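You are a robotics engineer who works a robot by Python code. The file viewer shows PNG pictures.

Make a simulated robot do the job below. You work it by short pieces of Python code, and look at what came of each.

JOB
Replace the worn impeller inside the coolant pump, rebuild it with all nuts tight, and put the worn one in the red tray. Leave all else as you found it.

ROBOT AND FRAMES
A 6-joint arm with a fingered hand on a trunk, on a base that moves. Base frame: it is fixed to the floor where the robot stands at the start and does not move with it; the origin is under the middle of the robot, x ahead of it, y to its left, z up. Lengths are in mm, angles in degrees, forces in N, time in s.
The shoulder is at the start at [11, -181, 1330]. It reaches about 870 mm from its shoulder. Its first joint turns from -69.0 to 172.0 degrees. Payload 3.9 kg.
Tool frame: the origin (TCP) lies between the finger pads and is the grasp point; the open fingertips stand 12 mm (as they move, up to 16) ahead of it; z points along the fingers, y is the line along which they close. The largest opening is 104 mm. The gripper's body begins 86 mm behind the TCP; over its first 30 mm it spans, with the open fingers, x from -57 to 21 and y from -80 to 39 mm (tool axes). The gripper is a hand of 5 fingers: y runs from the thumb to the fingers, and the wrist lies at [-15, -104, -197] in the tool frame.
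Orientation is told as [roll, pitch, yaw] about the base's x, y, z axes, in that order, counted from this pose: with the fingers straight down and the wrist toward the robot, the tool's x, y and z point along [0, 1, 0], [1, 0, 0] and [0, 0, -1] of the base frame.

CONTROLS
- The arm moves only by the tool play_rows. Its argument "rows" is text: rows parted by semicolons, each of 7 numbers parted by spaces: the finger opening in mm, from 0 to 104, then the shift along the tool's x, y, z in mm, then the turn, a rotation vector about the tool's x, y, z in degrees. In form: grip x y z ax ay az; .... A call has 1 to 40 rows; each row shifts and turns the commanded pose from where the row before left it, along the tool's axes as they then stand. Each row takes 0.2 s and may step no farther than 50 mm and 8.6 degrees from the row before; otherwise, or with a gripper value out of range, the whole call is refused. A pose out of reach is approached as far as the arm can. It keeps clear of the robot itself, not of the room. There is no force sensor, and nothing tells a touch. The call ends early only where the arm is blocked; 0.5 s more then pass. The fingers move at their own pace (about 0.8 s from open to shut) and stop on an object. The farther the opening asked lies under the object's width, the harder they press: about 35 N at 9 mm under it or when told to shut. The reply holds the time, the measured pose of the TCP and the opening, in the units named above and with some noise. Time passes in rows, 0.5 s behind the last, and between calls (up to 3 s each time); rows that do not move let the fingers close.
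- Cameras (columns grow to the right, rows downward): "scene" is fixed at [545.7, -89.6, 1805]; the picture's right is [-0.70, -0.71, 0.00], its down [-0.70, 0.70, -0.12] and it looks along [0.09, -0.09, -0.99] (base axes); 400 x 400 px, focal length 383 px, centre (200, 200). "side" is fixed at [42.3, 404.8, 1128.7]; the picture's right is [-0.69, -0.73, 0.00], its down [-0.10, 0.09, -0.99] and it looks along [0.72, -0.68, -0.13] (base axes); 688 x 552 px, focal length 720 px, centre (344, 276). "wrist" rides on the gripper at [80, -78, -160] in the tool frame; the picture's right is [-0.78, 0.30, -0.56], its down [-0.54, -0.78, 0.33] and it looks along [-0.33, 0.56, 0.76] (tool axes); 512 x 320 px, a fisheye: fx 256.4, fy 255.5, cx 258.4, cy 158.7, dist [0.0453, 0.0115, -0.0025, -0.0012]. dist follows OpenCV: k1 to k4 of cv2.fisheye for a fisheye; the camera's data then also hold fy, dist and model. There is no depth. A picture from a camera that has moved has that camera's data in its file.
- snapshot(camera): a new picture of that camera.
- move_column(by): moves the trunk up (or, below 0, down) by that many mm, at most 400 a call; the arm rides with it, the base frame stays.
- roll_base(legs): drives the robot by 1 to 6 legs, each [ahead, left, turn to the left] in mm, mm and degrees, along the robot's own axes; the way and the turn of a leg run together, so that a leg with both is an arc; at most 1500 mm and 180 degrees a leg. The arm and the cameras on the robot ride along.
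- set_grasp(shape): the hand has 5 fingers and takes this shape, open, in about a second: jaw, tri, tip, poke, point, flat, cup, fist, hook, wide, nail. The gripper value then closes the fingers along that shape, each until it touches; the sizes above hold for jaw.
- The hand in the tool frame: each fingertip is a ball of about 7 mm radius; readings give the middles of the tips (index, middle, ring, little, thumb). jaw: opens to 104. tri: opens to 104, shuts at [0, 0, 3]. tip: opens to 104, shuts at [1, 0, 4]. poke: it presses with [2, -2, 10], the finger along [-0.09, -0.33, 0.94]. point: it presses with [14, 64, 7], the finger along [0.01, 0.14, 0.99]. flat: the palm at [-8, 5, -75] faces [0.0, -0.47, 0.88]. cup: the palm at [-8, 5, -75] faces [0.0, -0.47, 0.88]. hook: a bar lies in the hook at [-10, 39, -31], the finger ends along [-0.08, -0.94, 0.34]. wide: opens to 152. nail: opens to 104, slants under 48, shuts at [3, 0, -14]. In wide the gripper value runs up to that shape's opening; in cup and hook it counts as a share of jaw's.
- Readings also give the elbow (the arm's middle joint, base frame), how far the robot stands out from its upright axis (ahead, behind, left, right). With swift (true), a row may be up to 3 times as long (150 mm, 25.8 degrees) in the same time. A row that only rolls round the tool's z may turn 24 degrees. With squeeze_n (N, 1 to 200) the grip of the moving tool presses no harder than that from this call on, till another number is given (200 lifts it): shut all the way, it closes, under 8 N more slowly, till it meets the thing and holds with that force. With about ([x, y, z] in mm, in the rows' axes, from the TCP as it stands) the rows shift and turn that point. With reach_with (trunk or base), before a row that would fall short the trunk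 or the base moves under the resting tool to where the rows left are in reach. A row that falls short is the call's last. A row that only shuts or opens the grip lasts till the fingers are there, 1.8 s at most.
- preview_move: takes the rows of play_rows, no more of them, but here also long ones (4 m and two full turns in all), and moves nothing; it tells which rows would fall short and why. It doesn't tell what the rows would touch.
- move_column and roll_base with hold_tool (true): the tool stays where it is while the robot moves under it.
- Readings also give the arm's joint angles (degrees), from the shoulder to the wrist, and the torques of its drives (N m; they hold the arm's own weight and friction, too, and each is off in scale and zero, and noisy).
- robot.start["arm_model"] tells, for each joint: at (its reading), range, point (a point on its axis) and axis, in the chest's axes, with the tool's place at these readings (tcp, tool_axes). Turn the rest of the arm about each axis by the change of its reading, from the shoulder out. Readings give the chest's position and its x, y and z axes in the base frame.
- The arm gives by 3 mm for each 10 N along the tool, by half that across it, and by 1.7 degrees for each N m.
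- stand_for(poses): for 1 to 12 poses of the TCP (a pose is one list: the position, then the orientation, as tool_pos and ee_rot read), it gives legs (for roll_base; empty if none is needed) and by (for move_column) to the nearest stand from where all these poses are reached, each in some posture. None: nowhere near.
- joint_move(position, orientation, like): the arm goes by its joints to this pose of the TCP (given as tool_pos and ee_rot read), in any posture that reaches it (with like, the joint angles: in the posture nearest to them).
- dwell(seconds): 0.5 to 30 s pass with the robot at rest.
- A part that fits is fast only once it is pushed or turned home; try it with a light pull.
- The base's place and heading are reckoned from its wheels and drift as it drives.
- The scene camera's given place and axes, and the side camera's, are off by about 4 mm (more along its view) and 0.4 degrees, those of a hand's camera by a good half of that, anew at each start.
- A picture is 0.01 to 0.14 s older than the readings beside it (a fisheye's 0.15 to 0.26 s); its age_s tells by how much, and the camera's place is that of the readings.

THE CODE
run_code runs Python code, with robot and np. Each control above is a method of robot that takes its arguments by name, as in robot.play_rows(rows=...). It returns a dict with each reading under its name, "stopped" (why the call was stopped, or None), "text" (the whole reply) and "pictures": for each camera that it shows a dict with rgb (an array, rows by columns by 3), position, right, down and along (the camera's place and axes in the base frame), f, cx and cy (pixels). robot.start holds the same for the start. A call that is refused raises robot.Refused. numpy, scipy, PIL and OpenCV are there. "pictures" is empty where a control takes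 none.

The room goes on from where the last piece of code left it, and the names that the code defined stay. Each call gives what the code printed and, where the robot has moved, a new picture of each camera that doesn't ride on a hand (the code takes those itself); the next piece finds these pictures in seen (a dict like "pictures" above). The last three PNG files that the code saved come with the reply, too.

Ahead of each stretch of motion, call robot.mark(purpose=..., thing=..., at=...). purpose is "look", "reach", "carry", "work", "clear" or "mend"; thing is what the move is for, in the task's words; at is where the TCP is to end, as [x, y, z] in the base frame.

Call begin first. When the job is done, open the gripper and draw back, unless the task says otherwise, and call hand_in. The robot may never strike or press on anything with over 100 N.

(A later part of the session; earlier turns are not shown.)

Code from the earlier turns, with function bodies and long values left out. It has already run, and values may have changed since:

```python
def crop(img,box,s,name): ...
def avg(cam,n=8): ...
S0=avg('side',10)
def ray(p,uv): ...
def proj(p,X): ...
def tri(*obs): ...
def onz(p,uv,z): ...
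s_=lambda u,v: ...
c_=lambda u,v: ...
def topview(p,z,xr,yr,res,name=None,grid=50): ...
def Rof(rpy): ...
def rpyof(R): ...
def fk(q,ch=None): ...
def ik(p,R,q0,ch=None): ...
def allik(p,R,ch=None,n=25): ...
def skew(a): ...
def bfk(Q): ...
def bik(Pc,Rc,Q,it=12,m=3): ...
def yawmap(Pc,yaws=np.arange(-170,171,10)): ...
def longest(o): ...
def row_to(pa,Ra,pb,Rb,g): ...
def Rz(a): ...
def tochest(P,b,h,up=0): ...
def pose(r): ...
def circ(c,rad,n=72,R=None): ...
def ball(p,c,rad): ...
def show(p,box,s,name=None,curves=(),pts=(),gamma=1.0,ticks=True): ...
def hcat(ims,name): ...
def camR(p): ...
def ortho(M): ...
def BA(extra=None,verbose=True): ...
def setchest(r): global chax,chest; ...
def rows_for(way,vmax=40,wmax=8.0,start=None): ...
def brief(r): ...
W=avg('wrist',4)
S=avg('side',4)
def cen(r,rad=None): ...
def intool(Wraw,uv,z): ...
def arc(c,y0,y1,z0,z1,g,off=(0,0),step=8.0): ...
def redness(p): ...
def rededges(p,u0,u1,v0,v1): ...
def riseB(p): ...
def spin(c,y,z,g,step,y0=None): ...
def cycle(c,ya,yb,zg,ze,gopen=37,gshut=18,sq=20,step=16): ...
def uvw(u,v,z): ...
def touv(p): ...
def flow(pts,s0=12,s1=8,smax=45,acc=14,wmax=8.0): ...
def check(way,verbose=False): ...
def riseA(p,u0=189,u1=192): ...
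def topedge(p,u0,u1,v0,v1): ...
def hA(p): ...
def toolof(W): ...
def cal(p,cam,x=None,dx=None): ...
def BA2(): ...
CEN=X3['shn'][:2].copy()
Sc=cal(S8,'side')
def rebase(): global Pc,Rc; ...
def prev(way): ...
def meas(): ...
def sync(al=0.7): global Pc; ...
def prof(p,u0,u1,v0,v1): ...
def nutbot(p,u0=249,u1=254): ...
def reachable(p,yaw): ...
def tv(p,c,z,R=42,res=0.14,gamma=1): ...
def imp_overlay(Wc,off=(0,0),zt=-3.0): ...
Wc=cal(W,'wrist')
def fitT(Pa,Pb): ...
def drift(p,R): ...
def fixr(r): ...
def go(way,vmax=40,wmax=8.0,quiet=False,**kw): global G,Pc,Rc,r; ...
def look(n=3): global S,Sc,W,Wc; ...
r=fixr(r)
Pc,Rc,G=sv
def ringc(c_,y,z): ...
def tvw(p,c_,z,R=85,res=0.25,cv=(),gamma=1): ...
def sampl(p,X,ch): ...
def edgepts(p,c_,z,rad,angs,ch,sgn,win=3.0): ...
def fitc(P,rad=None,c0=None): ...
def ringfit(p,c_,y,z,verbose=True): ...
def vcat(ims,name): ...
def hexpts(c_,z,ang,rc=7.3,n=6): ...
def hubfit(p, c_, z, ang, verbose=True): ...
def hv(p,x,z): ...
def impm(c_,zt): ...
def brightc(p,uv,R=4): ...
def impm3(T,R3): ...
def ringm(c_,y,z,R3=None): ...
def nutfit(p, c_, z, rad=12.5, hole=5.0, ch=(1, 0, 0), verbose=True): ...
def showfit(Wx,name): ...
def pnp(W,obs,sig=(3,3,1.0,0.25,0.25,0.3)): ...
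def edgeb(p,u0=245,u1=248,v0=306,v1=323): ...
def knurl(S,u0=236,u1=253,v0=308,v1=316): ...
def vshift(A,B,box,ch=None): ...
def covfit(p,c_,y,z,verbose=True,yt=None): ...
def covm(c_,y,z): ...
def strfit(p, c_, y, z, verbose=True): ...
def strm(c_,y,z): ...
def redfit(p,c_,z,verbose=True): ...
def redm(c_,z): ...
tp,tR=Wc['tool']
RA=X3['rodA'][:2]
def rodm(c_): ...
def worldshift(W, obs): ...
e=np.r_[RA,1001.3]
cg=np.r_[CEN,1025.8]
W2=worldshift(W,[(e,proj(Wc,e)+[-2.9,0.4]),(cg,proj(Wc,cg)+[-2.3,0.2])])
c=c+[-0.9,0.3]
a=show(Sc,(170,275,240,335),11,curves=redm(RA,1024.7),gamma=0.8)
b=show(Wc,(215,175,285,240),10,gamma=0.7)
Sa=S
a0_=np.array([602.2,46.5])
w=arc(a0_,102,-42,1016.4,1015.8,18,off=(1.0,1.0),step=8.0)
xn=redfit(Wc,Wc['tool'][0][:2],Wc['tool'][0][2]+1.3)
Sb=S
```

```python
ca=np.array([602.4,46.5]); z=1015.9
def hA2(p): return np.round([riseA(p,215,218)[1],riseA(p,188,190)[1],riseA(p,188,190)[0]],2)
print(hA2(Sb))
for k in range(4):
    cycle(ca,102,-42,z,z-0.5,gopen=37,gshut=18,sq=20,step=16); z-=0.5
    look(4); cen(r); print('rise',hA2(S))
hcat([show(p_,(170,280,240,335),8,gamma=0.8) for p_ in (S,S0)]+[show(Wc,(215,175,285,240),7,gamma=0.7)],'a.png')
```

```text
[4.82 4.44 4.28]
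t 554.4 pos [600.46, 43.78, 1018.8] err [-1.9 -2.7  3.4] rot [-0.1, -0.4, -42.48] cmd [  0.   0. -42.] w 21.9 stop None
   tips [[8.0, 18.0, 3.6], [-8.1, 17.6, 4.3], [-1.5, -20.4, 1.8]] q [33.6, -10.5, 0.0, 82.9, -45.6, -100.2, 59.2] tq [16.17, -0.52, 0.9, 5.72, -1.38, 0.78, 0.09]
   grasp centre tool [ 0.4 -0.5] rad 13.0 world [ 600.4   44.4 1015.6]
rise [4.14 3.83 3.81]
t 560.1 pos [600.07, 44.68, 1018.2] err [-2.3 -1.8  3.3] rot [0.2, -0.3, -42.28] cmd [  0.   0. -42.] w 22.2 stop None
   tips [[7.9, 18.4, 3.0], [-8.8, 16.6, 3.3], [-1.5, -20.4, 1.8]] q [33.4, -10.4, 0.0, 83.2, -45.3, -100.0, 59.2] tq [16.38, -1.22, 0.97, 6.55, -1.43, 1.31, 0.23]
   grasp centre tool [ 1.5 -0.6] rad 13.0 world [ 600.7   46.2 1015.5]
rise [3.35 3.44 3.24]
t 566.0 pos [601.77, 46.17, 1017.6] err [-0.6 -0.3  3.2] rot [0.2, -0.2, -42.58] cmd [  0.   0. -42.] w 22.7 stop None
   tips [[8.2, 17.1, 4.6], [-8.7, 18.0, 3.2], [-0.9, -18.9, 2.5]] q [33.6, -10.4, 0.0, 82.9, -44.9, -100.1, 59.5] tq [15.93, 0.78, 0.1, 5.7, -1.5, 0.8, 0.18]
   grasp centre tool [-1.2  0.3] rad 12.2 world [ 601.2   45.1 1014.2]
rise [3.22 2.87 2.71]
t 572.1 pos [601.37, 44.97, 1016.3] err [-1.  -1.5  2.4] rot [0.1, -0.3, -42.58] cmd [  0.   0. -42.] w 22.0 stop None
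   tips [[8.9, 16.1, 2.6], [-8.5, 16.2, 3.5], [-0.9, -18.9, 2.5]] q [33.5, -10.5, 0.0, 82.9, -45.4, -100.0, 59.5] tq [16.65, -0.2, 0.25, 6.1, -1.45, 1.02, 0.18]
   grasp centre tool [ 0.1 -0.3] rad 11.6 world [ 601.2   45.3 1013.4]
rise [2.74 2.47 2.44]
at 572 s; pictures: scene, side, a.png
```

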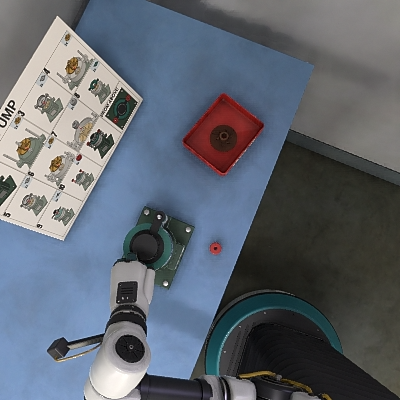

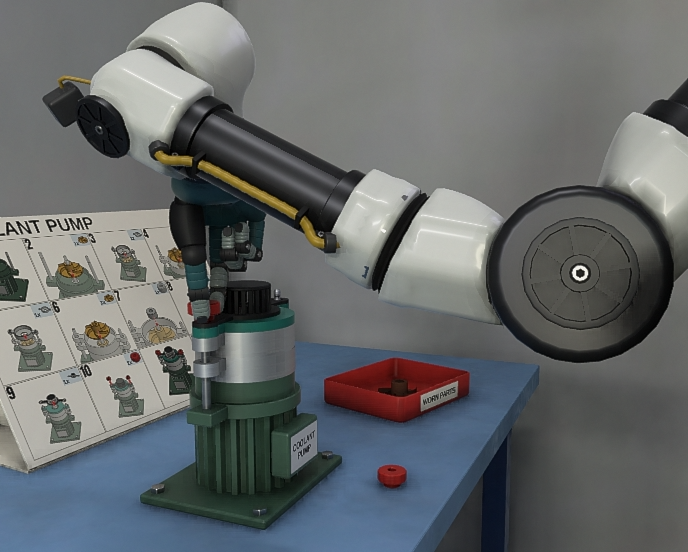

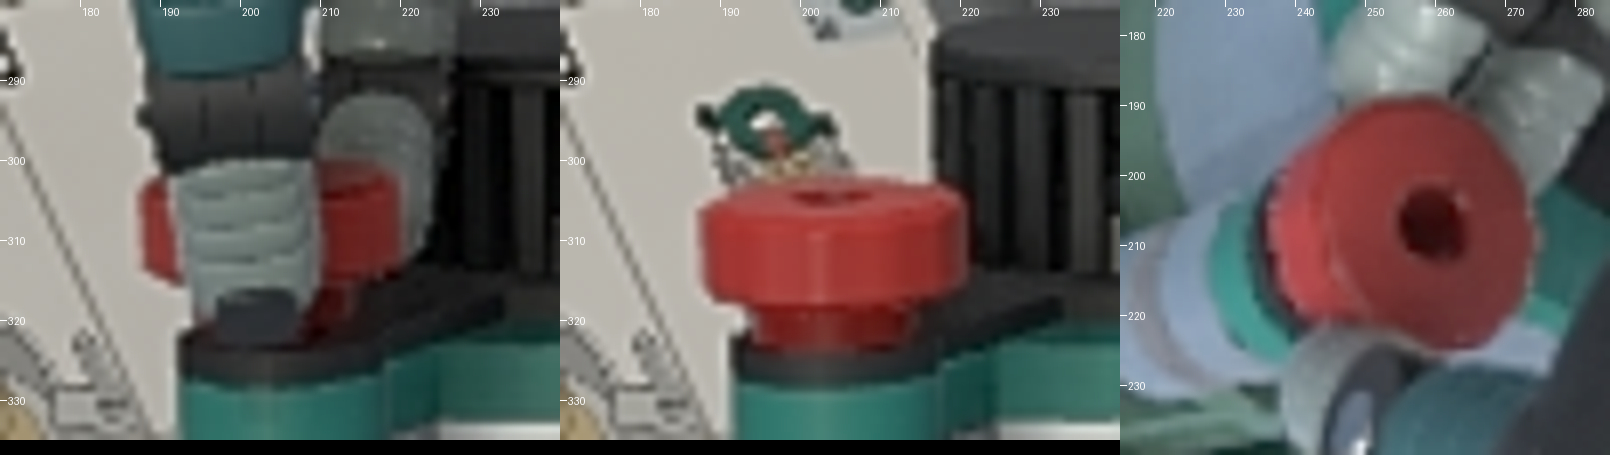

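```python
z=1014.6
for k in range(4):
    cycle(ca,102,-42,z,z-0.5,gopen=37,gshut=18,sq=20,step=16); z-=0.5
    look(4); cen(r); print('rise',hA2(S))
hcat([show(p_,(170,280,240,335),8,gamma=0.8) for p_ in (S,S0)]+[show(Wc,(215,175,285,240),7,gamma=0.7)],'a.png')
```

```text
t 578.0 pos [601.07, 44.68, 1016.8] err [-1.3 -1.8  2.7] rot [0.4, -0.4, -42.68] cmd [  0.   0. -42.] w 22.7 stop None
   tips [[9.0, 18.0, 3.9], [-8.4, 17.2, 2.2], [0.0, -19.1, 3.1]] q [33.4, -10.5, 0.0, 83.1, -45.3, -100.0, 59.5] tq [16.52, -0.54, 0.34, 6.34, -1.16, 0.54, 0.05]
   grasp centre tool [1.1 0.3] rad 12.4 world [ 602.    45.3 1013.7]
rise [1.97 1.96 1.88]
t 583.9 pos [600.26, 44.18, 1016.6] err [-2.1 -2.3  3. ] rot [0.1, -0.4, -42.58] cmd [  0.   0. -42.] w 21.8 stop None
   tips [[9.6, 16.9, 4.0], [-9.1, 15.0, 2.7], [-1.8, -20.1, 2.7]] q [33.4, -10.5, 0.0, 83.0, -45.5, -100.0, 59.4] tq [16.3, -1.68, 0.43, 6.02, -1.07, 1.03, 0.19]
   grasp centre tool [ 2. -1.] rad 12.5 world [ 600.9   46.3 1013.5]
rise [1.75 1.61 1.27]
t 589.8 pos [601.57, 44.97, 1017.1] err [-0.8 -1.5  4. ] rot [0.2, -0.4, -42.48] cmd [  0.   0. -42.] w 21.2 stop None
   tips [[9.6, 16.9, 4.0], [-8.9, 16.2, 3.2], [-2.1, -18.3, 3.3]] q [33.3, -10.5, 0.0, 83.1, -45.3, -99.8, 59.5] tq [17.02, 0.4, 0.47, 5.96, -1.71, 1.04, 0.16]
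   grasp centre tool [1.  0.2] rad 11.8 world [ 602.4   45.5 1013.6]
rise [1.1  1.13 0.98]
t 595.7 pos [601.77, 46.17, 1014.4] err [-0.6 -0.3  1.8] rot [-0.1, -0.2, -42.38] cmd [  0.   0. -42.] w 21.7 stop None
   tips [[9.6, 16.9, 4.0], [-8.9, 16.2, 3.2], [-1.4, -20.3, 2.9]] q [33.5, -10.5, 0.0, 82.7, -45.2, -99.8, 59.4] tq [15.37, -0.83, 0.69, 6.86, -1.32, 0.82, 0.17]
   grasp centre tool [ 1.  -0.8] rad 12.7 world [ 601.9   47.4 1011. ]
rise [0.18 0.66 0.64]
at 596 s; pictures: scene, side, a.png
```

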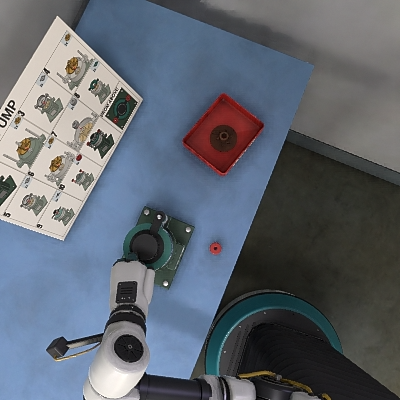

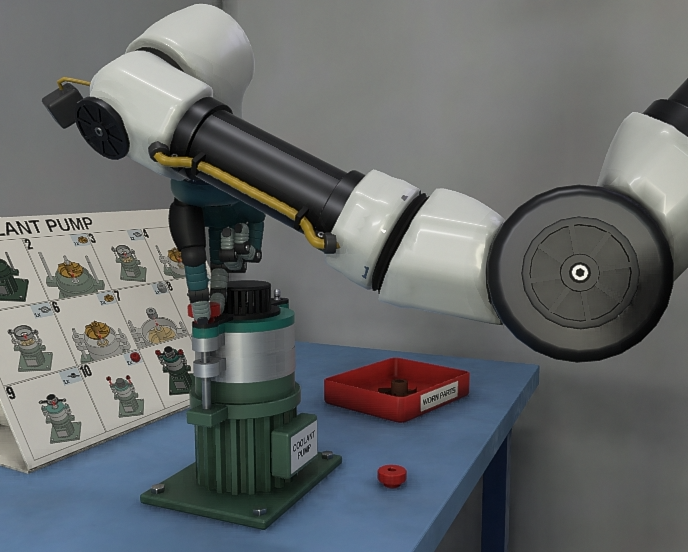

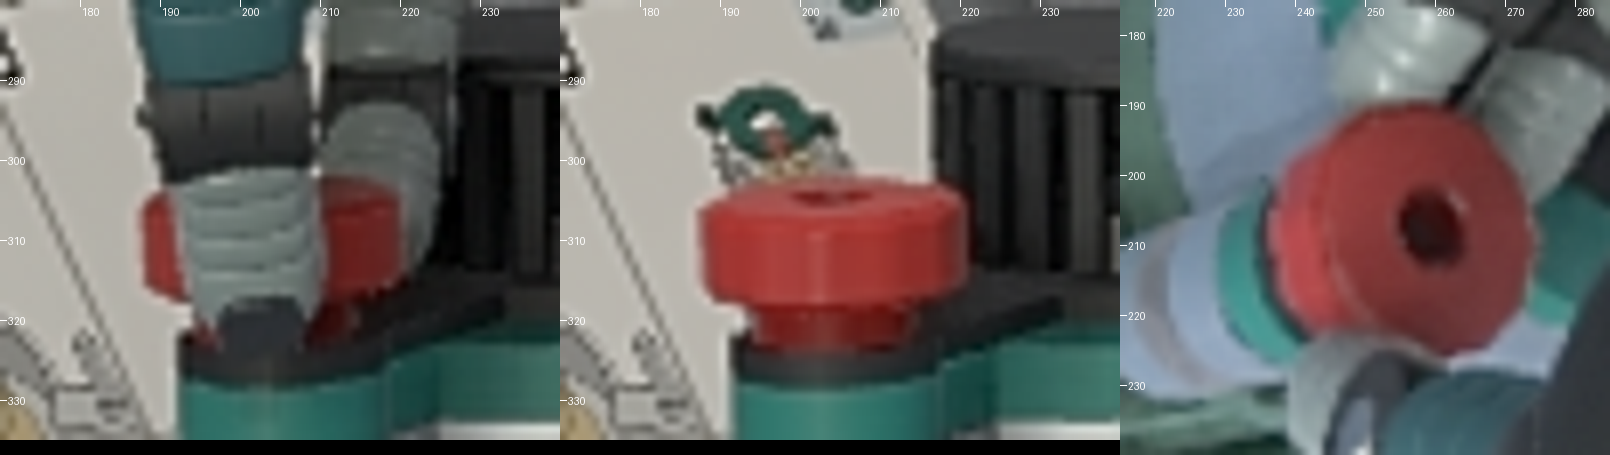

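```python
def redphase(p,z,verbose=True):
    c_=redfit(p,p['tool'][0][:2],z,False); yt=rpyof(p['tool'][1])[2]
    angs=yt+np.r_[np.arange(-100,-25,2.5)]     # far side between middle finger and thumb: top edge against the background
    P=edgepts(p,c_,z-1,14.3,angs,(1,-1,0),-1,win=2.0); rr_=np.linalg.norm(P[:,:2]-c_,axis=1)
    angs2=yt+np.arange(75,165,2.5); P2=edgepts(p,c_,z-10.5,14.3,angs2,(1,-1,0),-1,win=2.0); r2=np.linalg.norm(P2[:,:2]-c_,axis=1)
    return angs,rr_,angs2,r2
z=1012.4; rec=[]
cycle(ca,102,30,z,z-0.2,gopen=37,gshut=18,sq=20,step=15); z-=0.2
look(6); cen(r); print('rise',hA2(S),hA(S)); rec.append((S,Wc))
for y in (6,-18):
    go([([*ca,z],y,18,2),([*ca,z],y,18,1)],squeeze_n=20)
    look(6); cen(r); print('rise',hA2(S)); rec.append((S,Wc))
hcat([show(s_,(175,290,235,330),9,gamma=0.8) for s_,_ in rec],'a.png'); hcat([show(w_,(225,175,285,235),9,gamma=0.8) for _,w_ in rec],'b.png')
```

```text
t 600.8 pos [600.16, 44.48, 1014.7] err [-2.2 -2.   2.5] rot [-0.0, -0.2, 29.82] cmd [ 0.  0. 30.] w 22.8 stop None
   tips [[9.2, 19.2, 3.6], [-9.4, 17.8, 3.0], [0.3, -18.1, 2.1]] q [25.0, 6.0, 0.0, 104.9, 7.5, -92.4, -0.8] tq [14.33, 2.0, -0.01, 6.74, -0.61, 1.25, 0.01]
   grasp centre tool [1.2 1.4] rad 12.5 world [ 600.8   46.2 1011.8]
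rise [-0.63  0.48  0.71] [ 0.06 -0.63]
t 601.8 pos [600.27, 44.98, 1014.9] err [-2.1 -1.5  2.7] rot [0.1, -0.3, 5.72] cmd [0. 0. 6.] w 21.4 stop None
   tips [[9.7, 18.2, 2.9], [-9.4, 17.8, 3.0], [0.3, -18.6, 2.7]] q [25.7, -2.7, 0.0, 101.3, -15.4, -91.3, 16.4] tq [15.6, 0.71, -0.24, 6.24, -0.9, 1.56, 0.02]
   grasp centre tool [0.5 0.9] rad 12.5 world [ 601.2   45.6 1012. ]
Traceback (most recent call last):
  File "code160", line 12, in <module>
    look(6); cen(r); print('rise',hA2(S)); rec.append((S,Wc))
                                  ~~~^^^
  File "code158", line 2, in hA2
    def hA2(p): return np.round([riseA(p,215,218)[1],riseA(p,188,190)[1],riseA(p,188,190)[0]],2)
                                 ~~~~~^^^^^^^^^^^
  File "code28", line 10, in riseA
    def riseA(p,u0=189,u1=192): return (np.array(rededges(S0,u0,u1,285,322))-rededges(p,u0,u1,285,322))*652/720.5
                                                                             ~~~~~~~~^^^^^^^^^^^^^^^^^
  File "code22", line 3, in rededges
    pr=redness(p)[v0:v1,u0:u1].mean(1); h=0.5*np.median(np.sort(pr)[-6:]); i=np.where(pr>h)[0]; a,c=i[0],i[-1]
                                                                                                    ~^^^
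IndexError: index 0 is out of bounds for axis 0 with size 0
at 602 s; pictures: scene, side
```

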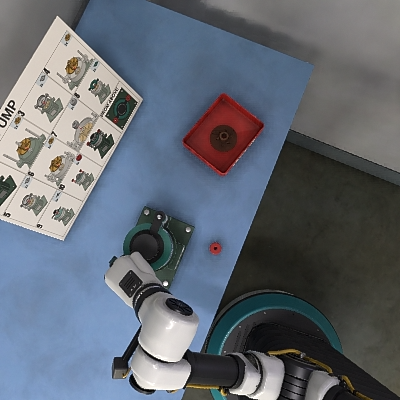

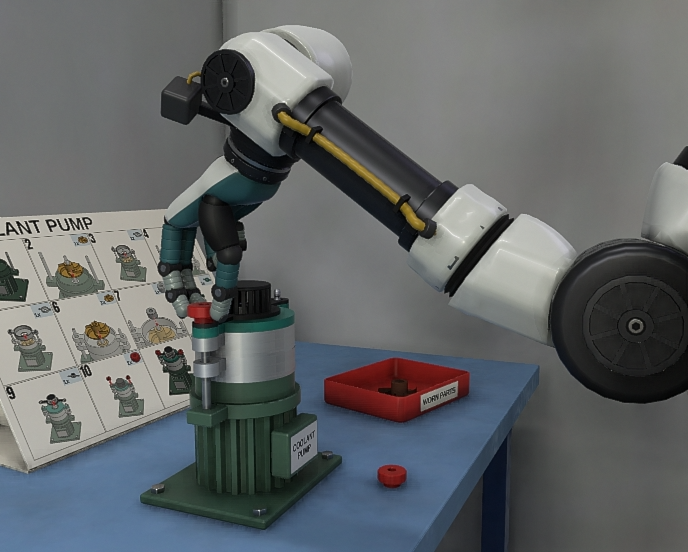

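```python
def hL(p):
    try: return np.round(riseA(p,189,192),2)
    except Exception: return None
rec.append((S,Wc))
for y in (-18,-42):
    go([([*ca,z],y,18,2),([*ca,z],y,18,1)],squeeze_n=20)
    look(6); cen(r); print('rise',hL(S)); rec.append((S,Wc))
    if r['fingertips'][4][0]<-3.2: break
hcat([show(s_,(175,290,235,330),7,gamma=0.8) for s_,_ in rec],'a.png'); hcat([show(w_,(225,175,285,235),7,gamma=0.8) for _,w_ in rec],'b.png')
```

```text
t 602.8 pos [601.07, 44.98, 1015.6] err [-1.3 -1.5  3.4] rot [0.2, -0.2, -18.38] cmd [  0.   0. -18.] w 22.5 stop None
   tips [[9.2, 18.4, 2.9], [-9.5, 18.1, 4.0], [-0.4, -18.9, 2.1]] q [28.5, -8.2, 0.0, 93.7, -33.6, -93.3, 36.8] tq [16.02, -0.84, 0.19, 6.12, -1.28, 1.06, 0.04]
   grasp centre tool [0.1 0.8] rad 12.8 world [ 601.9   44.8 1012.6]
rise [0.13 0.2 ]
t 603.7 pos [601.47, 45.37, 1015.5] err [-0.9 -1.1  3.3] rot [-0.0, -0.3, -42.38] cmd [  0.   0. -42.] w 22.4 stop None
   tips [[9.2, 18.4, 2.9], [-9.5, 18.1, 4.0], [-1.0, -19.2, 3.2]] q [33.4, -10.5, 0.0, 82.7, -45.4, -99.7, 59.4] tq [16.2, 0.24, 0.43, 6.2, -1.51, 1.26, 0.21]
   grasp centre tool [0.1 0.7] rad 12.9 world [ 602.1   45.  1012.1]
rise [-0.77  0.11]
at 604 s; pictures: scene, side, a.png, b.png
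```

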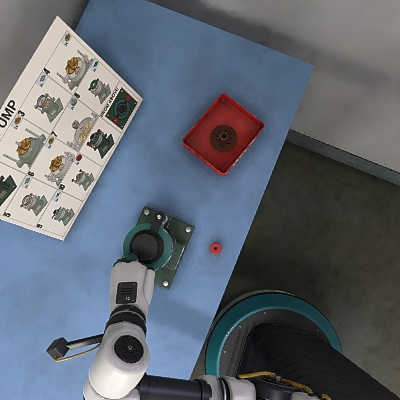

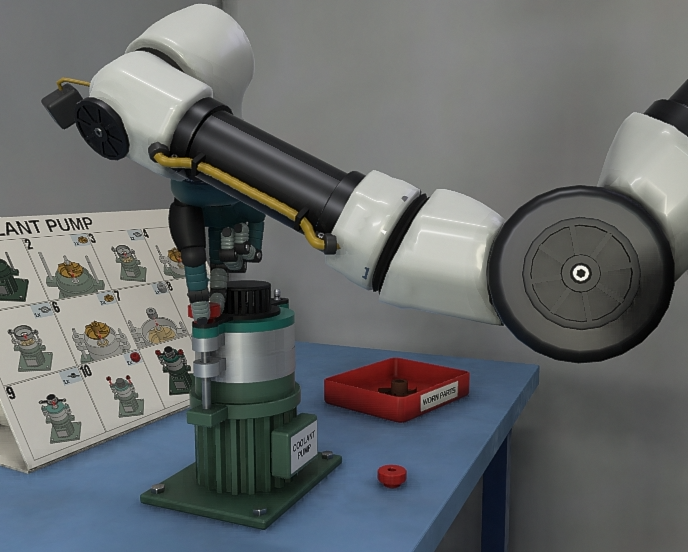

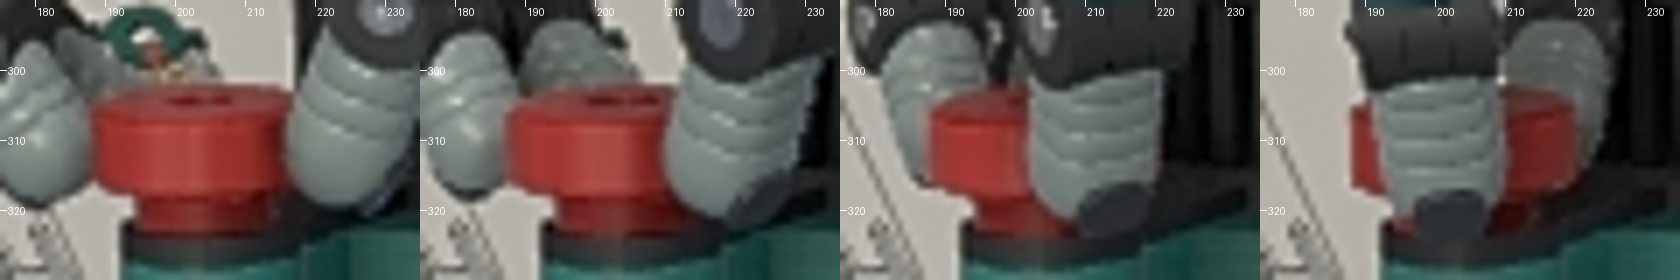

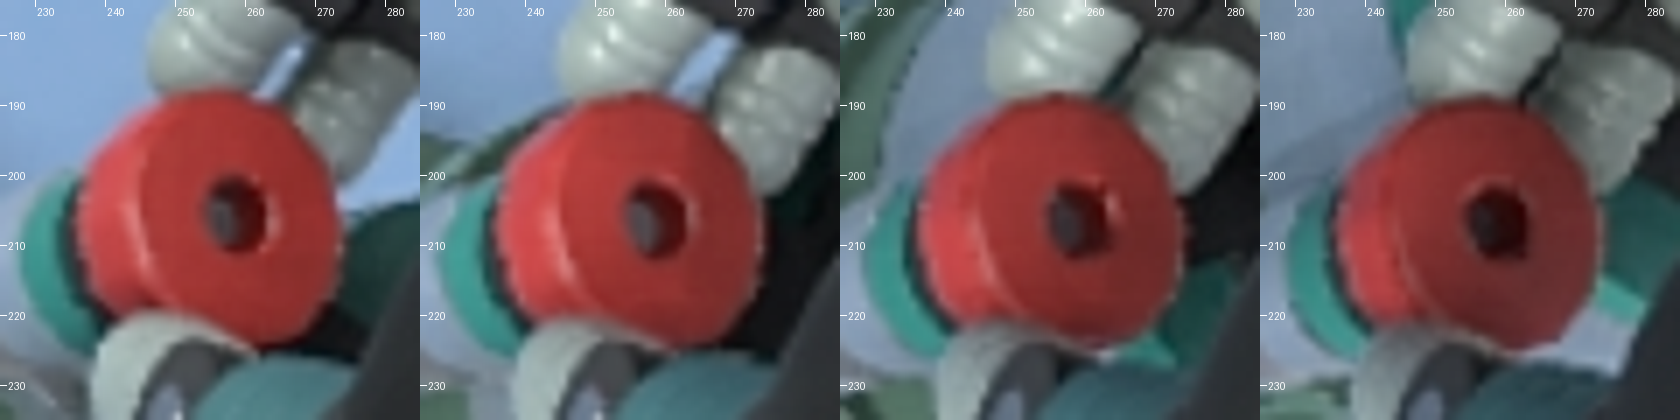

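```python
def facets(S,u0=190,u1=217,v0=309,v1=315): return S['rgb'][v0:v1,u0:u1,0].astype(float).mean(0).round(0).astype(int)
def polyphase(p,z,N=12):
    a1,r1,a2,r2=redphase(p,z); out=[]
    for a_,r_ in ((a1,r1),(a2,r2)):
        t=np.radians(a_); A=np.c_[np.ones_like(t),np.cos(t),np.sin(t),np.cos(N*t),np.sin(N*t)]
        x=np.linalg.lstsq(A,r_,rcond=None)[0]; out.append((round(np.degrees(np.arctan2(x[4],x[3]))/N%(360/N),1),round(np.hypot(x[3],x[4]),2)))
    return out
for s_,w_ in rec: print(round(rpyof(w_['tool'][1])[2]),polyphase(w_,w_['tool'][0][2]+2))
z=1012.0; rec=[]
y=rpyof(Rc)[2]
go([(Pc.copy(),y,37,1),([*ca,z],y+6,37,1),spin(ca,84,z,37,23.5,y+6),([*ca,z],84,17,1),([*ca,z],64,17,2),([*ca,z],64,17,1)],squeeze_n=22)
look(6); cen(r); print(polyphase(Wc,Wc['tool'][0][2]+2),facets(S)); rec.append((S,Wc))
for y in (44,24):
    go([([*ca,z],y,17,2),([*ca,z],y,17,1)],squeeze_n=22)
    look(6); cen(r); print(polyphase(Wc,Wc['tool'][0][2]+2),facets(S)); rec.append((S,Wc))
    if r['fingertips'][4][0]<-3.2: break
hcat([show(s_,(175,290,235,330),9,gamma=1.0) for s_,_ in rec],'a.png'); hcat([show(w_,(225,175,285,235),9,gamma=0.8) for _,w_ in rec],'b.png')
```

```text
30 [(np.float64(24.4), np.float64(0.16)), (np.float64(23.3), np.float64(0.15))]
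6 [(np.float64(1.4), np.float64(0.17)), (np.float64(29.4), np.float64(0.19))]
-18 [(np.float64(9.3), np.float64(0.12)), (np.float64(5.8), np.float64(0.22))]
-42 [(np.float64(15.6), np.float64(0.19)), (np.float64(13.3), np.float64(0.23))]
t 608.2 pos [600.66, 44.28, 1015.6] err [-1.7 -2.2  3.6] rot [0.1, 0.2, 63.72] cmd [ 0.  0. 64.] w 20.9 stop None
   tips [[9.1, 18.5, 3.9], [-10.3, 15.7, 2.8], [0.0, -19.2, 2.7]] q [29.0, 16.4, 0.0, 99.6, 37.7, -95.7, -25.7] tq [15.27, 4.69, 0.45, 6.2, -0.36, 1.01, 0.03]
   grasp centre tool [1.8 0.3] rad 12.6 world [ 599.2   45.4 1012.5]
[(np.float64(19.7), np.float64(0.09)), (np.float64(22.7), np.float64(0.22))] [ 93  86  83  99 119 130 140 142 144 148 148 153 159 151 144 144 144 145 145 144 139 134 127 120 118 116 114]
t 609.0 pos [600.46, 44.38, 1015.6] err [-1.9 -2.1  3.6] rot [0.2, -0.2, 43.62] cmd [ 0.  0. 44.] w 21.5 stop None
   tips [[8.7, 17.1, 4.4], [-8.3, 16.0, 2.9], [0.0, -19.2, 2.7]] q [25.9, 11.2, 0.0, 104.1, 21.0, -93.1, -10.1] tq [14.28, 3.05, 0.19, 6.14, -0.75, 0.91, 0.04]
   grasp centre tool [ 1.3 -0.3] rad 11.9 world [ 599.3   45.1 1012.3]
[(np.float64(29.6), np.float64(0.15)), (np.float64(2.3), np.float64(0.22))] [103 124 134 137 140 142 146 150 154 158 156 155 155 155 153 146 139 135 132 131 131 131 128 118 107  90  77]
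t 609.7 pos [600.17, 44.58, 1015.5] err [-2.2 -1.9  3.5] rot [0.3, 0.2, 23.52] cmd [ 0.  0. 24.] w 21.4 stop None
   tips [[9.0, 16.9, 3.2], [-9.2, 17.0, 2.8], [-1.2, -18.5, 2.9]] q [25.2, 3.8, 0.0, 104.2, 1.8, -92.2, 3.7] tq [14.48, 2.52, -0.14, 5.94, -0.96, 1.12, 0.05]
   grasp centre tool [-0.2  0.4] rad 11.9 world [ 600.6   44.6 1012.5]
[(np.float64(12.5), np.float64(0.12)), (np.float64(12.9), np.float64(0.24))] [132 136 143 148 152 152 151 150 149 152 159 158 147 145 144 143 142 140 132 124 114 106 100  90  84  93  93]
at 610 s; pictures: scene, side, a.png, b.png
```

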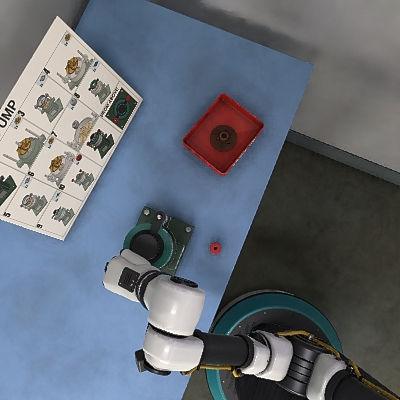

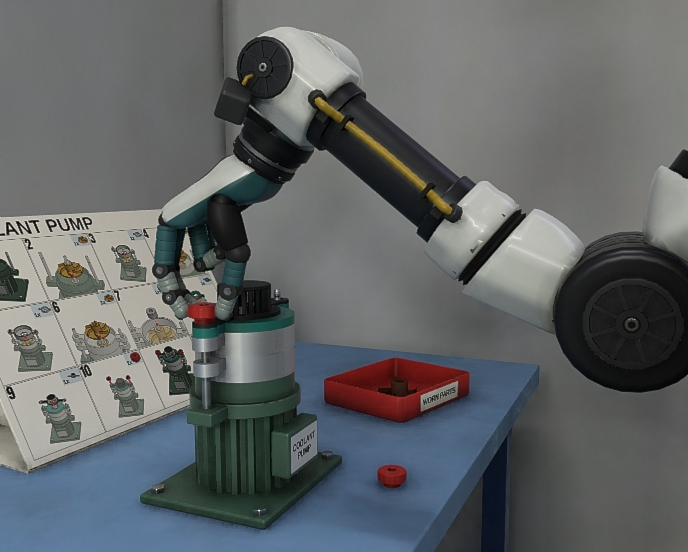

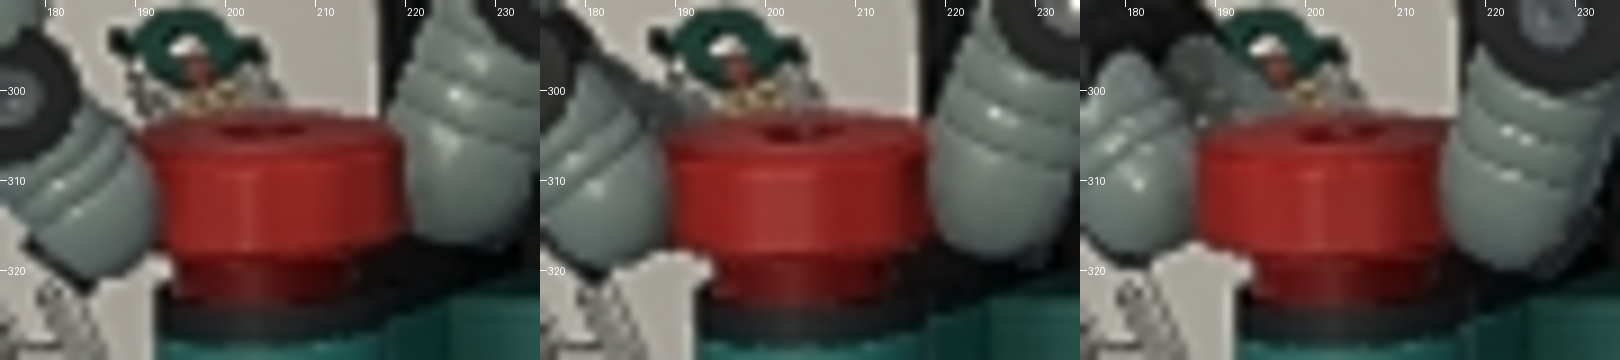

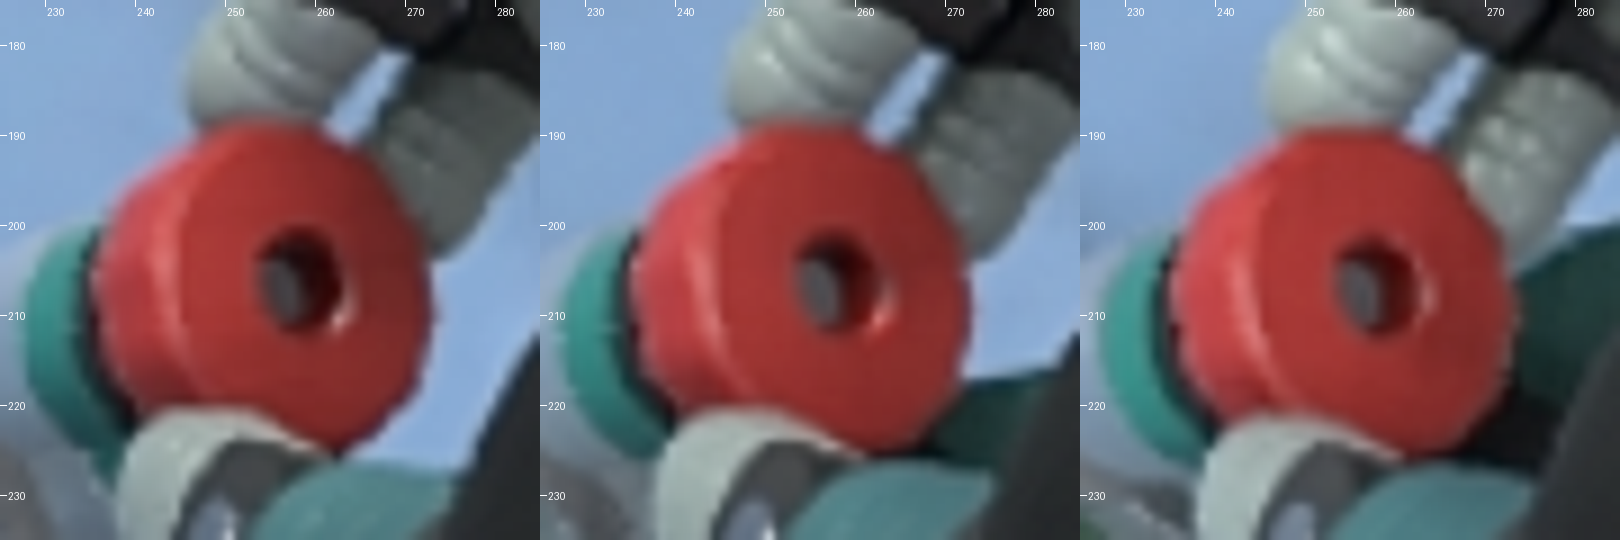

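```python
def ph(p): 
    o=polyphase(p,p['tool'][0][2]+2); return float(o[1][0]),o
last=ph(Wc)[0]; rec=[]
for y in (4,-16,-36):
    go([([*ca,z],y,17,2),([*ca,z],y,17,1)],squeeze_n=22)
    look(6); cen(r); p_,o=ph(Wc); d=(last-p_+4)%30-4; last=p_; print('turned',round(d,1),o,hL(S)); rec.append((S,Wc))
    if d<8 or r['fingertips'][4][0]<-3.5: break
hcat([show(w_,(225,175,285,235),9,gamma=0.8) for _,w_ in rec],'b.png')
```

```text
t 610.6 pos [600.27, 44.58, 1015.5] err [-2.1 -1.9  3.5] rot [0.1, 0.0, 3.52] cmd [0. 0. 4.] w 21.4 stop None
   tips [[9.0, 16.9, 3.2], [-9.2, 17.0, 2.8], [-1.2, -18.5, 2.9]] q [26.1, -3.0, 0.0, 100.6, -16.8, -91.5, 18.1] tq [15.14, 2.15, 0.61, 6.1, -1.28, 1.04, 0.09]
   grasp centre tool [-0.2  0.4] rad 11.9 world [ 600.7   44.4 1012.5]
turned 18.3 [(np.float64(29.6), np.float64(0.2)), (np.float64(24.6), np.float64(0.2))] [ 0.08 -0.2 ]
t 611.5 pos [600.27, 44.78, 1015.5] err [-2.1 -1.7  3.5] rot [0.1, 0.0, -16.48] cmd [  0.   0. -16.] w 21.4 stop None
   tips [[9.0, 16.9, 3.2], [-9.3, 16.3, 3.8], [-1.9, -18.9, 3.3]] q [28.3, -7.7, 0.0, 94.2, -32.2, -93.0, 35.1] tq [15.3, 0.06, 0.54, 6.53, -1.63, 0.95, 0.13]
   grasp centre tool [ 0.4 -0. ] rad 12.0 world [ 600.3   45.2 1012.1]
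turned 18.3 [(np.float64(7.7), np.float64(0.14)), (np.float64(6.3), np.float64(0.12))] [-0.24 -0.33]
t 612.3 pos [600.47, 46.18, 1014.2] err [-1.9 -0.3  2.2] rot [0.1, -0.2, -36.28] cmd [  0.   0. -36.] w 21.4 stop None
   tips [[9.0, 16.9, 3.2], [-9.3, 16.3, 3.8], [-1.9, -18.9, 3.3]] q [31.9, -10.2, 0.0, 85.9, -43.1, -97.6, 53.5] tq [15.96, -0.28, 1.1, 5.47, -1.45, 0.64, 0.15]
   grasp centre tool [ 0.4 -0. ] rad 12.0 world [ 600.7   46.5 1010.8]
turned 17.9 [(np.float64(20.7), np.float64(0.23)), (np.float64(18.4), np.float64(0.18))] [-0.71 -0.25]
at 612 s; pictures: scene, side, b.png
```

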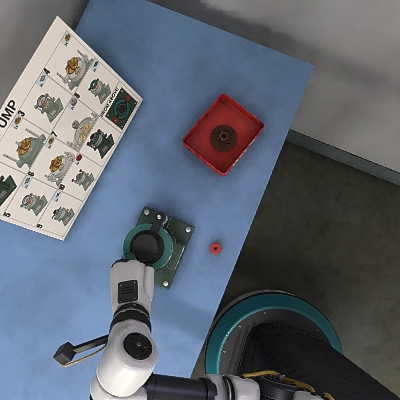

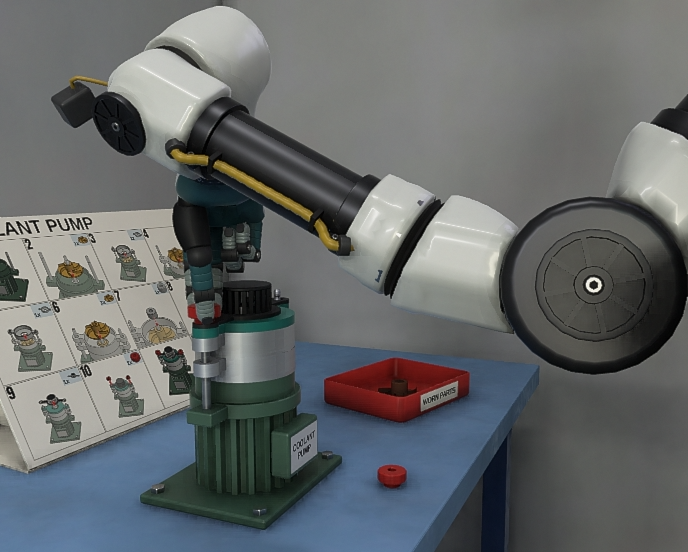

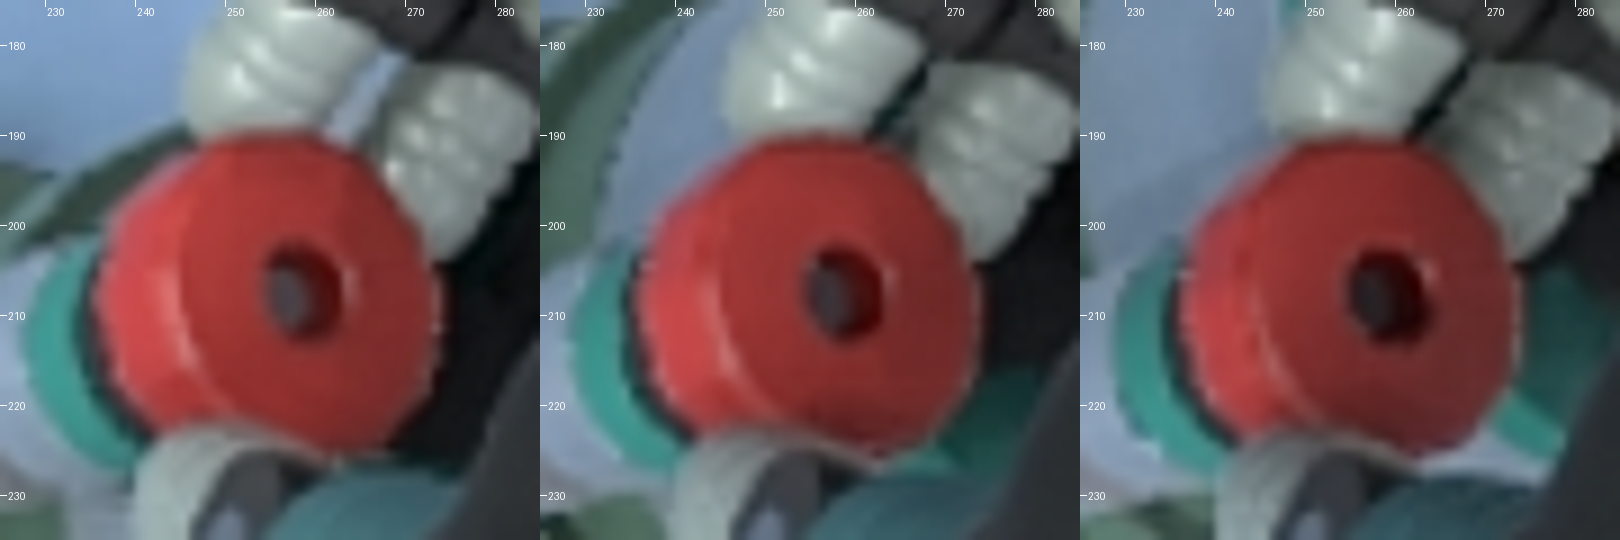

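```python
z=1011.9; rec=[]
y=rpyof(Rc)[2]
go([(Pc.copy(),y,37,1),([*ca,z],y+6,37,1),spin(ca,84,z,37,23.5,y+6),([*ca,z],84,17,1),([*ca,z],64,17,2),([*ca,z],64,17,1)],squeeze_n=22)
for y in (44,24,4,-16,None):
    look(6); cen(r); p_,o=ph(Wc); d=(last-p_+4)%30-4; last=p_; print('turned',round(d,1),o,hL(S),facets(S)); rec.append((S,Wc))
    if y is None or (len(rec)>1 and d<8) or r['fingertips'][4][0]>2.5: break
    go([([*ca,z],y,17,2),([*ca,z],y,17,1)],squeeze_n=22)
hcat([show(w_,(225,175,285,235),6,gamma=0.8) for _,w_ in rec],'b.png'); hcat([show(s_,(175,290,235,330),6,gamma=1.0) for s_,_ in rec],'a.png')
```

```text
t 616.2 pos [600.37, 45.78, 1013.9] err [-2.  -0.7  2. ] rot [0.1, 0.2, 63.82] cmd [ 0.  0. 64.] w 22.3 stop None
   tips [[9.1, 16.5, 3.8], [-9.8, 16.8, 2.9], [-0.3, -19.1, 1.5]] q [28.9, 16.4, 0.0, 99.8, 37.7, -95.7, -25.8] tq [14.93, 4.79, 0.37, 5.71, -0.74, 0.73, -0.07]
   grasp centre tool [-0.6  0. ] rad 12.1 world [ 600.9   45.5 1011.2]
turned 2.0 [(np.float64(16.6), np.float64(0.23)), (np.float64(16.4), np.float64(0.25))] [1.34 8.14] [ 98  90  84  85 110 123 126 129 132 141 152 157 149 146 148 148 150 150 144 139 134 128 126 125 124 119 108]
t 617.2 pos [600.27, 46.08, 1013.9] err [-2.1 -0.4  2. ] rot [0.0, 0.0, 43.82] cmd [ 0.  0. 44.] w 21.0 stop None
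   tips [[9.1, 17.6, 2.7], [-9.4, 16.8, 3.9], [-2.0, -19.4, 3.3]] q [25.9, 10.8, 0.0, 103.9, 20.6, -93.2, -10.5] tq [14.06, 2.79, 0.24, 5.71, -0.93, 0.81, 0.05]
   grasp centre tool [ 0.6 -0. ] rad 12.6 world [ 599.8   46.5 1010.6]
turned 15.3 [(np.float64(1.7), np.float64(0.2)), (np.float64(1.1), np.float64(0.21))] [ 0.21 -0.6 ] [ 93 114 126 131 135 142 148 154 158 158 155 156 156 157 152 146 141 137 137 137 136 134 127 118 105  93  88]
t 618.0 pos [600.07, 46.18, 1013.9] err [-2.3 -0.3  2. ] rot [-0.2, 0.1, 24.02] cmd [ 0.  0. 24.] w 21.8 stop None
   tips [[8.9, 15.9, 2.4], [-9.2, 16.9, 3.2], [-3.3, -19.1, 2.4]] q [25.2, 3.7, 0.0, 104.2, 1.8, -92.3, 3.0] tq [13.74, 2.71, 0.18, 7.11, -1.3, 0.89, 0.1]
   grasp centre tool [-1.1 -0.3] rad 12.0 world [ 600.3   45.1 1011.2]
turned 21.1 [(np.float64(11.4), np.float64(0.18)), (np.float64(10.0), np.float64(0.17))] [-0.39 -0.32] [127 132 142 148 152 153 152 152 151 155 159 160 150 148 148 148 148 144 134 126 116 106 102  94  81  83  91]
t 618.9 pos [600.17, 46.48, 1013.7] err [-2.2 -0.   1.8] rot [0.0, 0.0, 3.92] cmd [0. 0. 4.] w 22.0 stop None
   tips [[8.9, 15.9, 2.4], [-10.5, 17.4, 2.6], [-3.3, -19.1, 2.4]] q [26.0, -3.0, 0.0, 100.7, -16.7, -91.6, 17.7] tq [14.15, 2.05, 0.4, 6.63, -1.96, 0.73, 0.1]
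   grasp centre tool [-2.1  0.1] rad 12.2 world [ 600.4   44.4 1011.2]
turned 16.1 [(np.float64(27.1), np.float64(0.14)), (np.float64(23.9), np.float64(0.15))] [-0.32 -0.32] [142 146 146 145 146 150 152 156 156 154 153 151 150 150 137 124 113 109 104  97  90  98  98 100 100 100 100]
t 619.9 pos [602.07, 45.97, 1013.1] err [-0.3 -0.5  1.2] rot [0.1, -0.1, -16.18] cmd [  0.   0. -16.] w 22.0 stop None
   tips [[8.9, 15.9, 2.4], [-10.5, 17.4, 2.6], [-1.9, -19.0, 2.7]] q [28.2, -7.7, 0.0, 94.2, -32.1, -92.7, 34.9] tq [15.04, 0.96, 0.49, 6.48, -2.05, 0.57, 0.25]
   grasp centre tool [-2.1  0.2] rad 12.2 world [ 601.7   43.9 1010.5]
turned 15.0 [(np.float64(10.5), np.float64(0.24)), (np.float64(8.9), np.float64(0.16))] [-0.53 -0.51] [132 135 141 146 146 144 140 135 131 132 131 112  99 108 102  95  94  96  98 102 101  92  88  84  83  83  81]
at 620 s; pictures: scene, side, b.png, a.png
```

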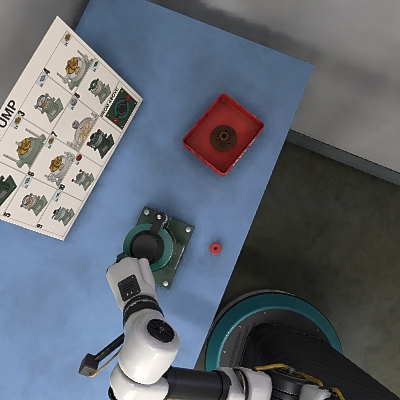

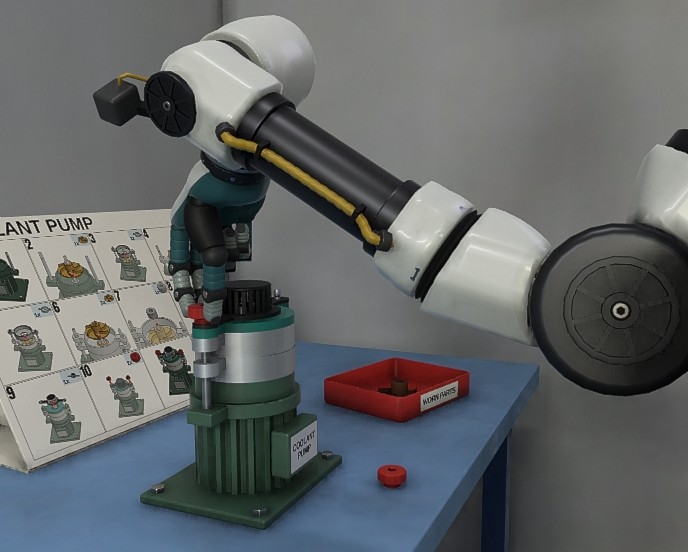

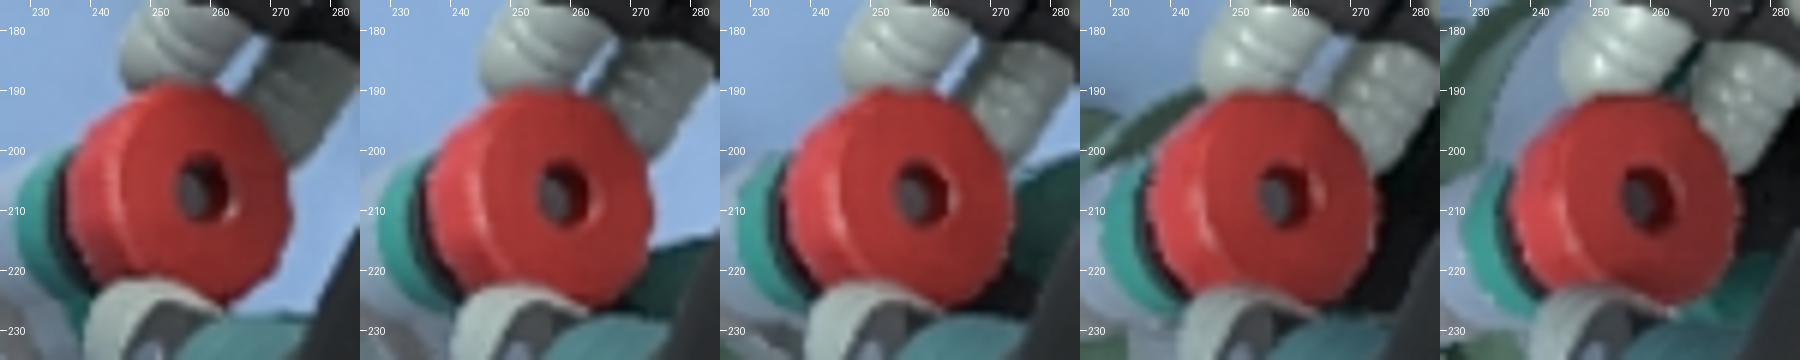

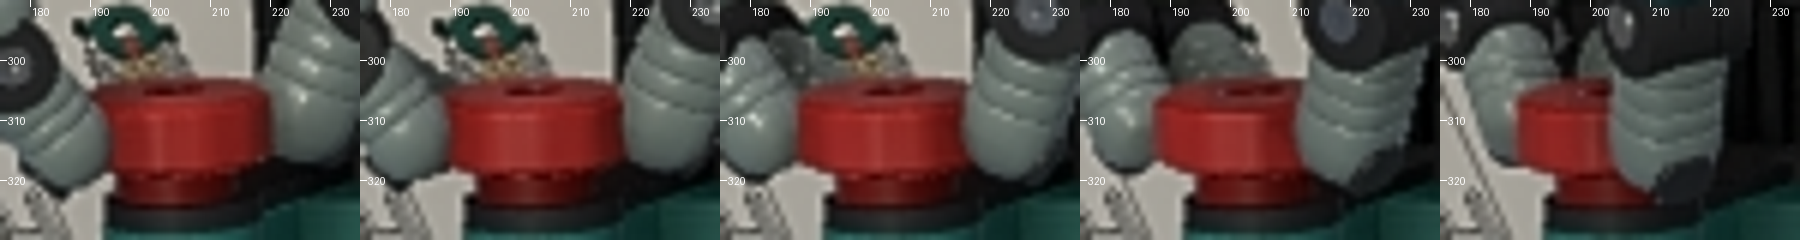

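```python
z=1011.9; rec=[]
y=rpyof(Rc)[2]
go([(Pc.copy(),y,37,1),([*ca,z],y+6,37,1),spin(ca,76,z,37,23.5,y+6),([*ca,z],76,16,1),([*ca,z],56,16,2),([*ca,z],56,16,1)],squeeze_n=24)
for y in (38,20,2,None):
    look(6); cen(r); p_,o=ph(Wc); d=(last-p_+4)%30-4; last=p_; print('turned',round(d,1),o,hL(S),facets(S)); rec.append((S,Wc))
    if y is None or (len(rec)>1 and d<6) or r['fingertips'][4][0]>2.0: break
    go([([*ca,z],y,16,2),([*ca,z],y,16,1)],squeeze_n=24)
hcat([show(w_,(225,175,285,235),6,gamma=0.8) for _,w_ in rec],'b.png'); hcat([show(s_,(175,290,235,340),6,gamma=0.8) for s_ in [x[0] for x in rec]+[S0]],'a.png')
```

```text
t 623.8 pos [600.66, 44.28, 1012.9] err [-1.7 -2.2  1. ] rot [-0.1, -0.2, 55.92] cmd [ 0.  0. 56.] w 19.7 stop None
   tips [[9.0, 15.7, 4.2], [-8.9, 17.4, 4.1], [-3.6, -18.6, 3.3]] q [27.1, 14.6, 0.0, 102.2, 31.4, -94.0, -19.5] tq [15.89, 3.68, 0.54, 6.45, -0.98, 1.24, 0.09]
   grasp centre tool [-1.5  0.1] rad 11.8 world [ 602.    43.5 1009. ]
turned -0.5 [(np.float64(8.6), np.float64(0.21)), (np.float64(9.4), np.float64(0.26))] [0.51 7.32] [ 98  88  82  98 114 122 127 133 144 154 159 152 152 152 153 154 149 144 140 135 132 132 131 129 124 115 101]
t 624.8 pos [599.18, 46.98, 1012.9] err [-3.2  0.5  1. ] rot [0.1, -0.3, 38.52] cmd [ 0.  0. 38.] w 20.9 stop None
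   tips [[9.0, 15.8, 3.0], [-9.3, 18.1, 3.8], [-3.9, -18.7, 2.3]] q [25.3, 9.0, 0.0, 104.6, 15.8, -92.7, -6.6] tq [15.94, 4.52, 0.41, 6.8, -1.71, 1.36, 0.11]
   grasp centre tool [-2.2  0.3] rad 12.1 world [ 600.8   45.5 1009.9]
turned -2.0 [(np.float64(8.8), np.float64(0.17)), (np.float64(11.4), np.float64(0.15))] [ 0.32 -0.8 ] [ 86 110 128 138 139 143 145 146 151 156 158 152 153 154 154 154 149 143 138 131 128 127 125 121 111  99  77]
at 625 s; pictures: scene, side, b.png, a.png
```

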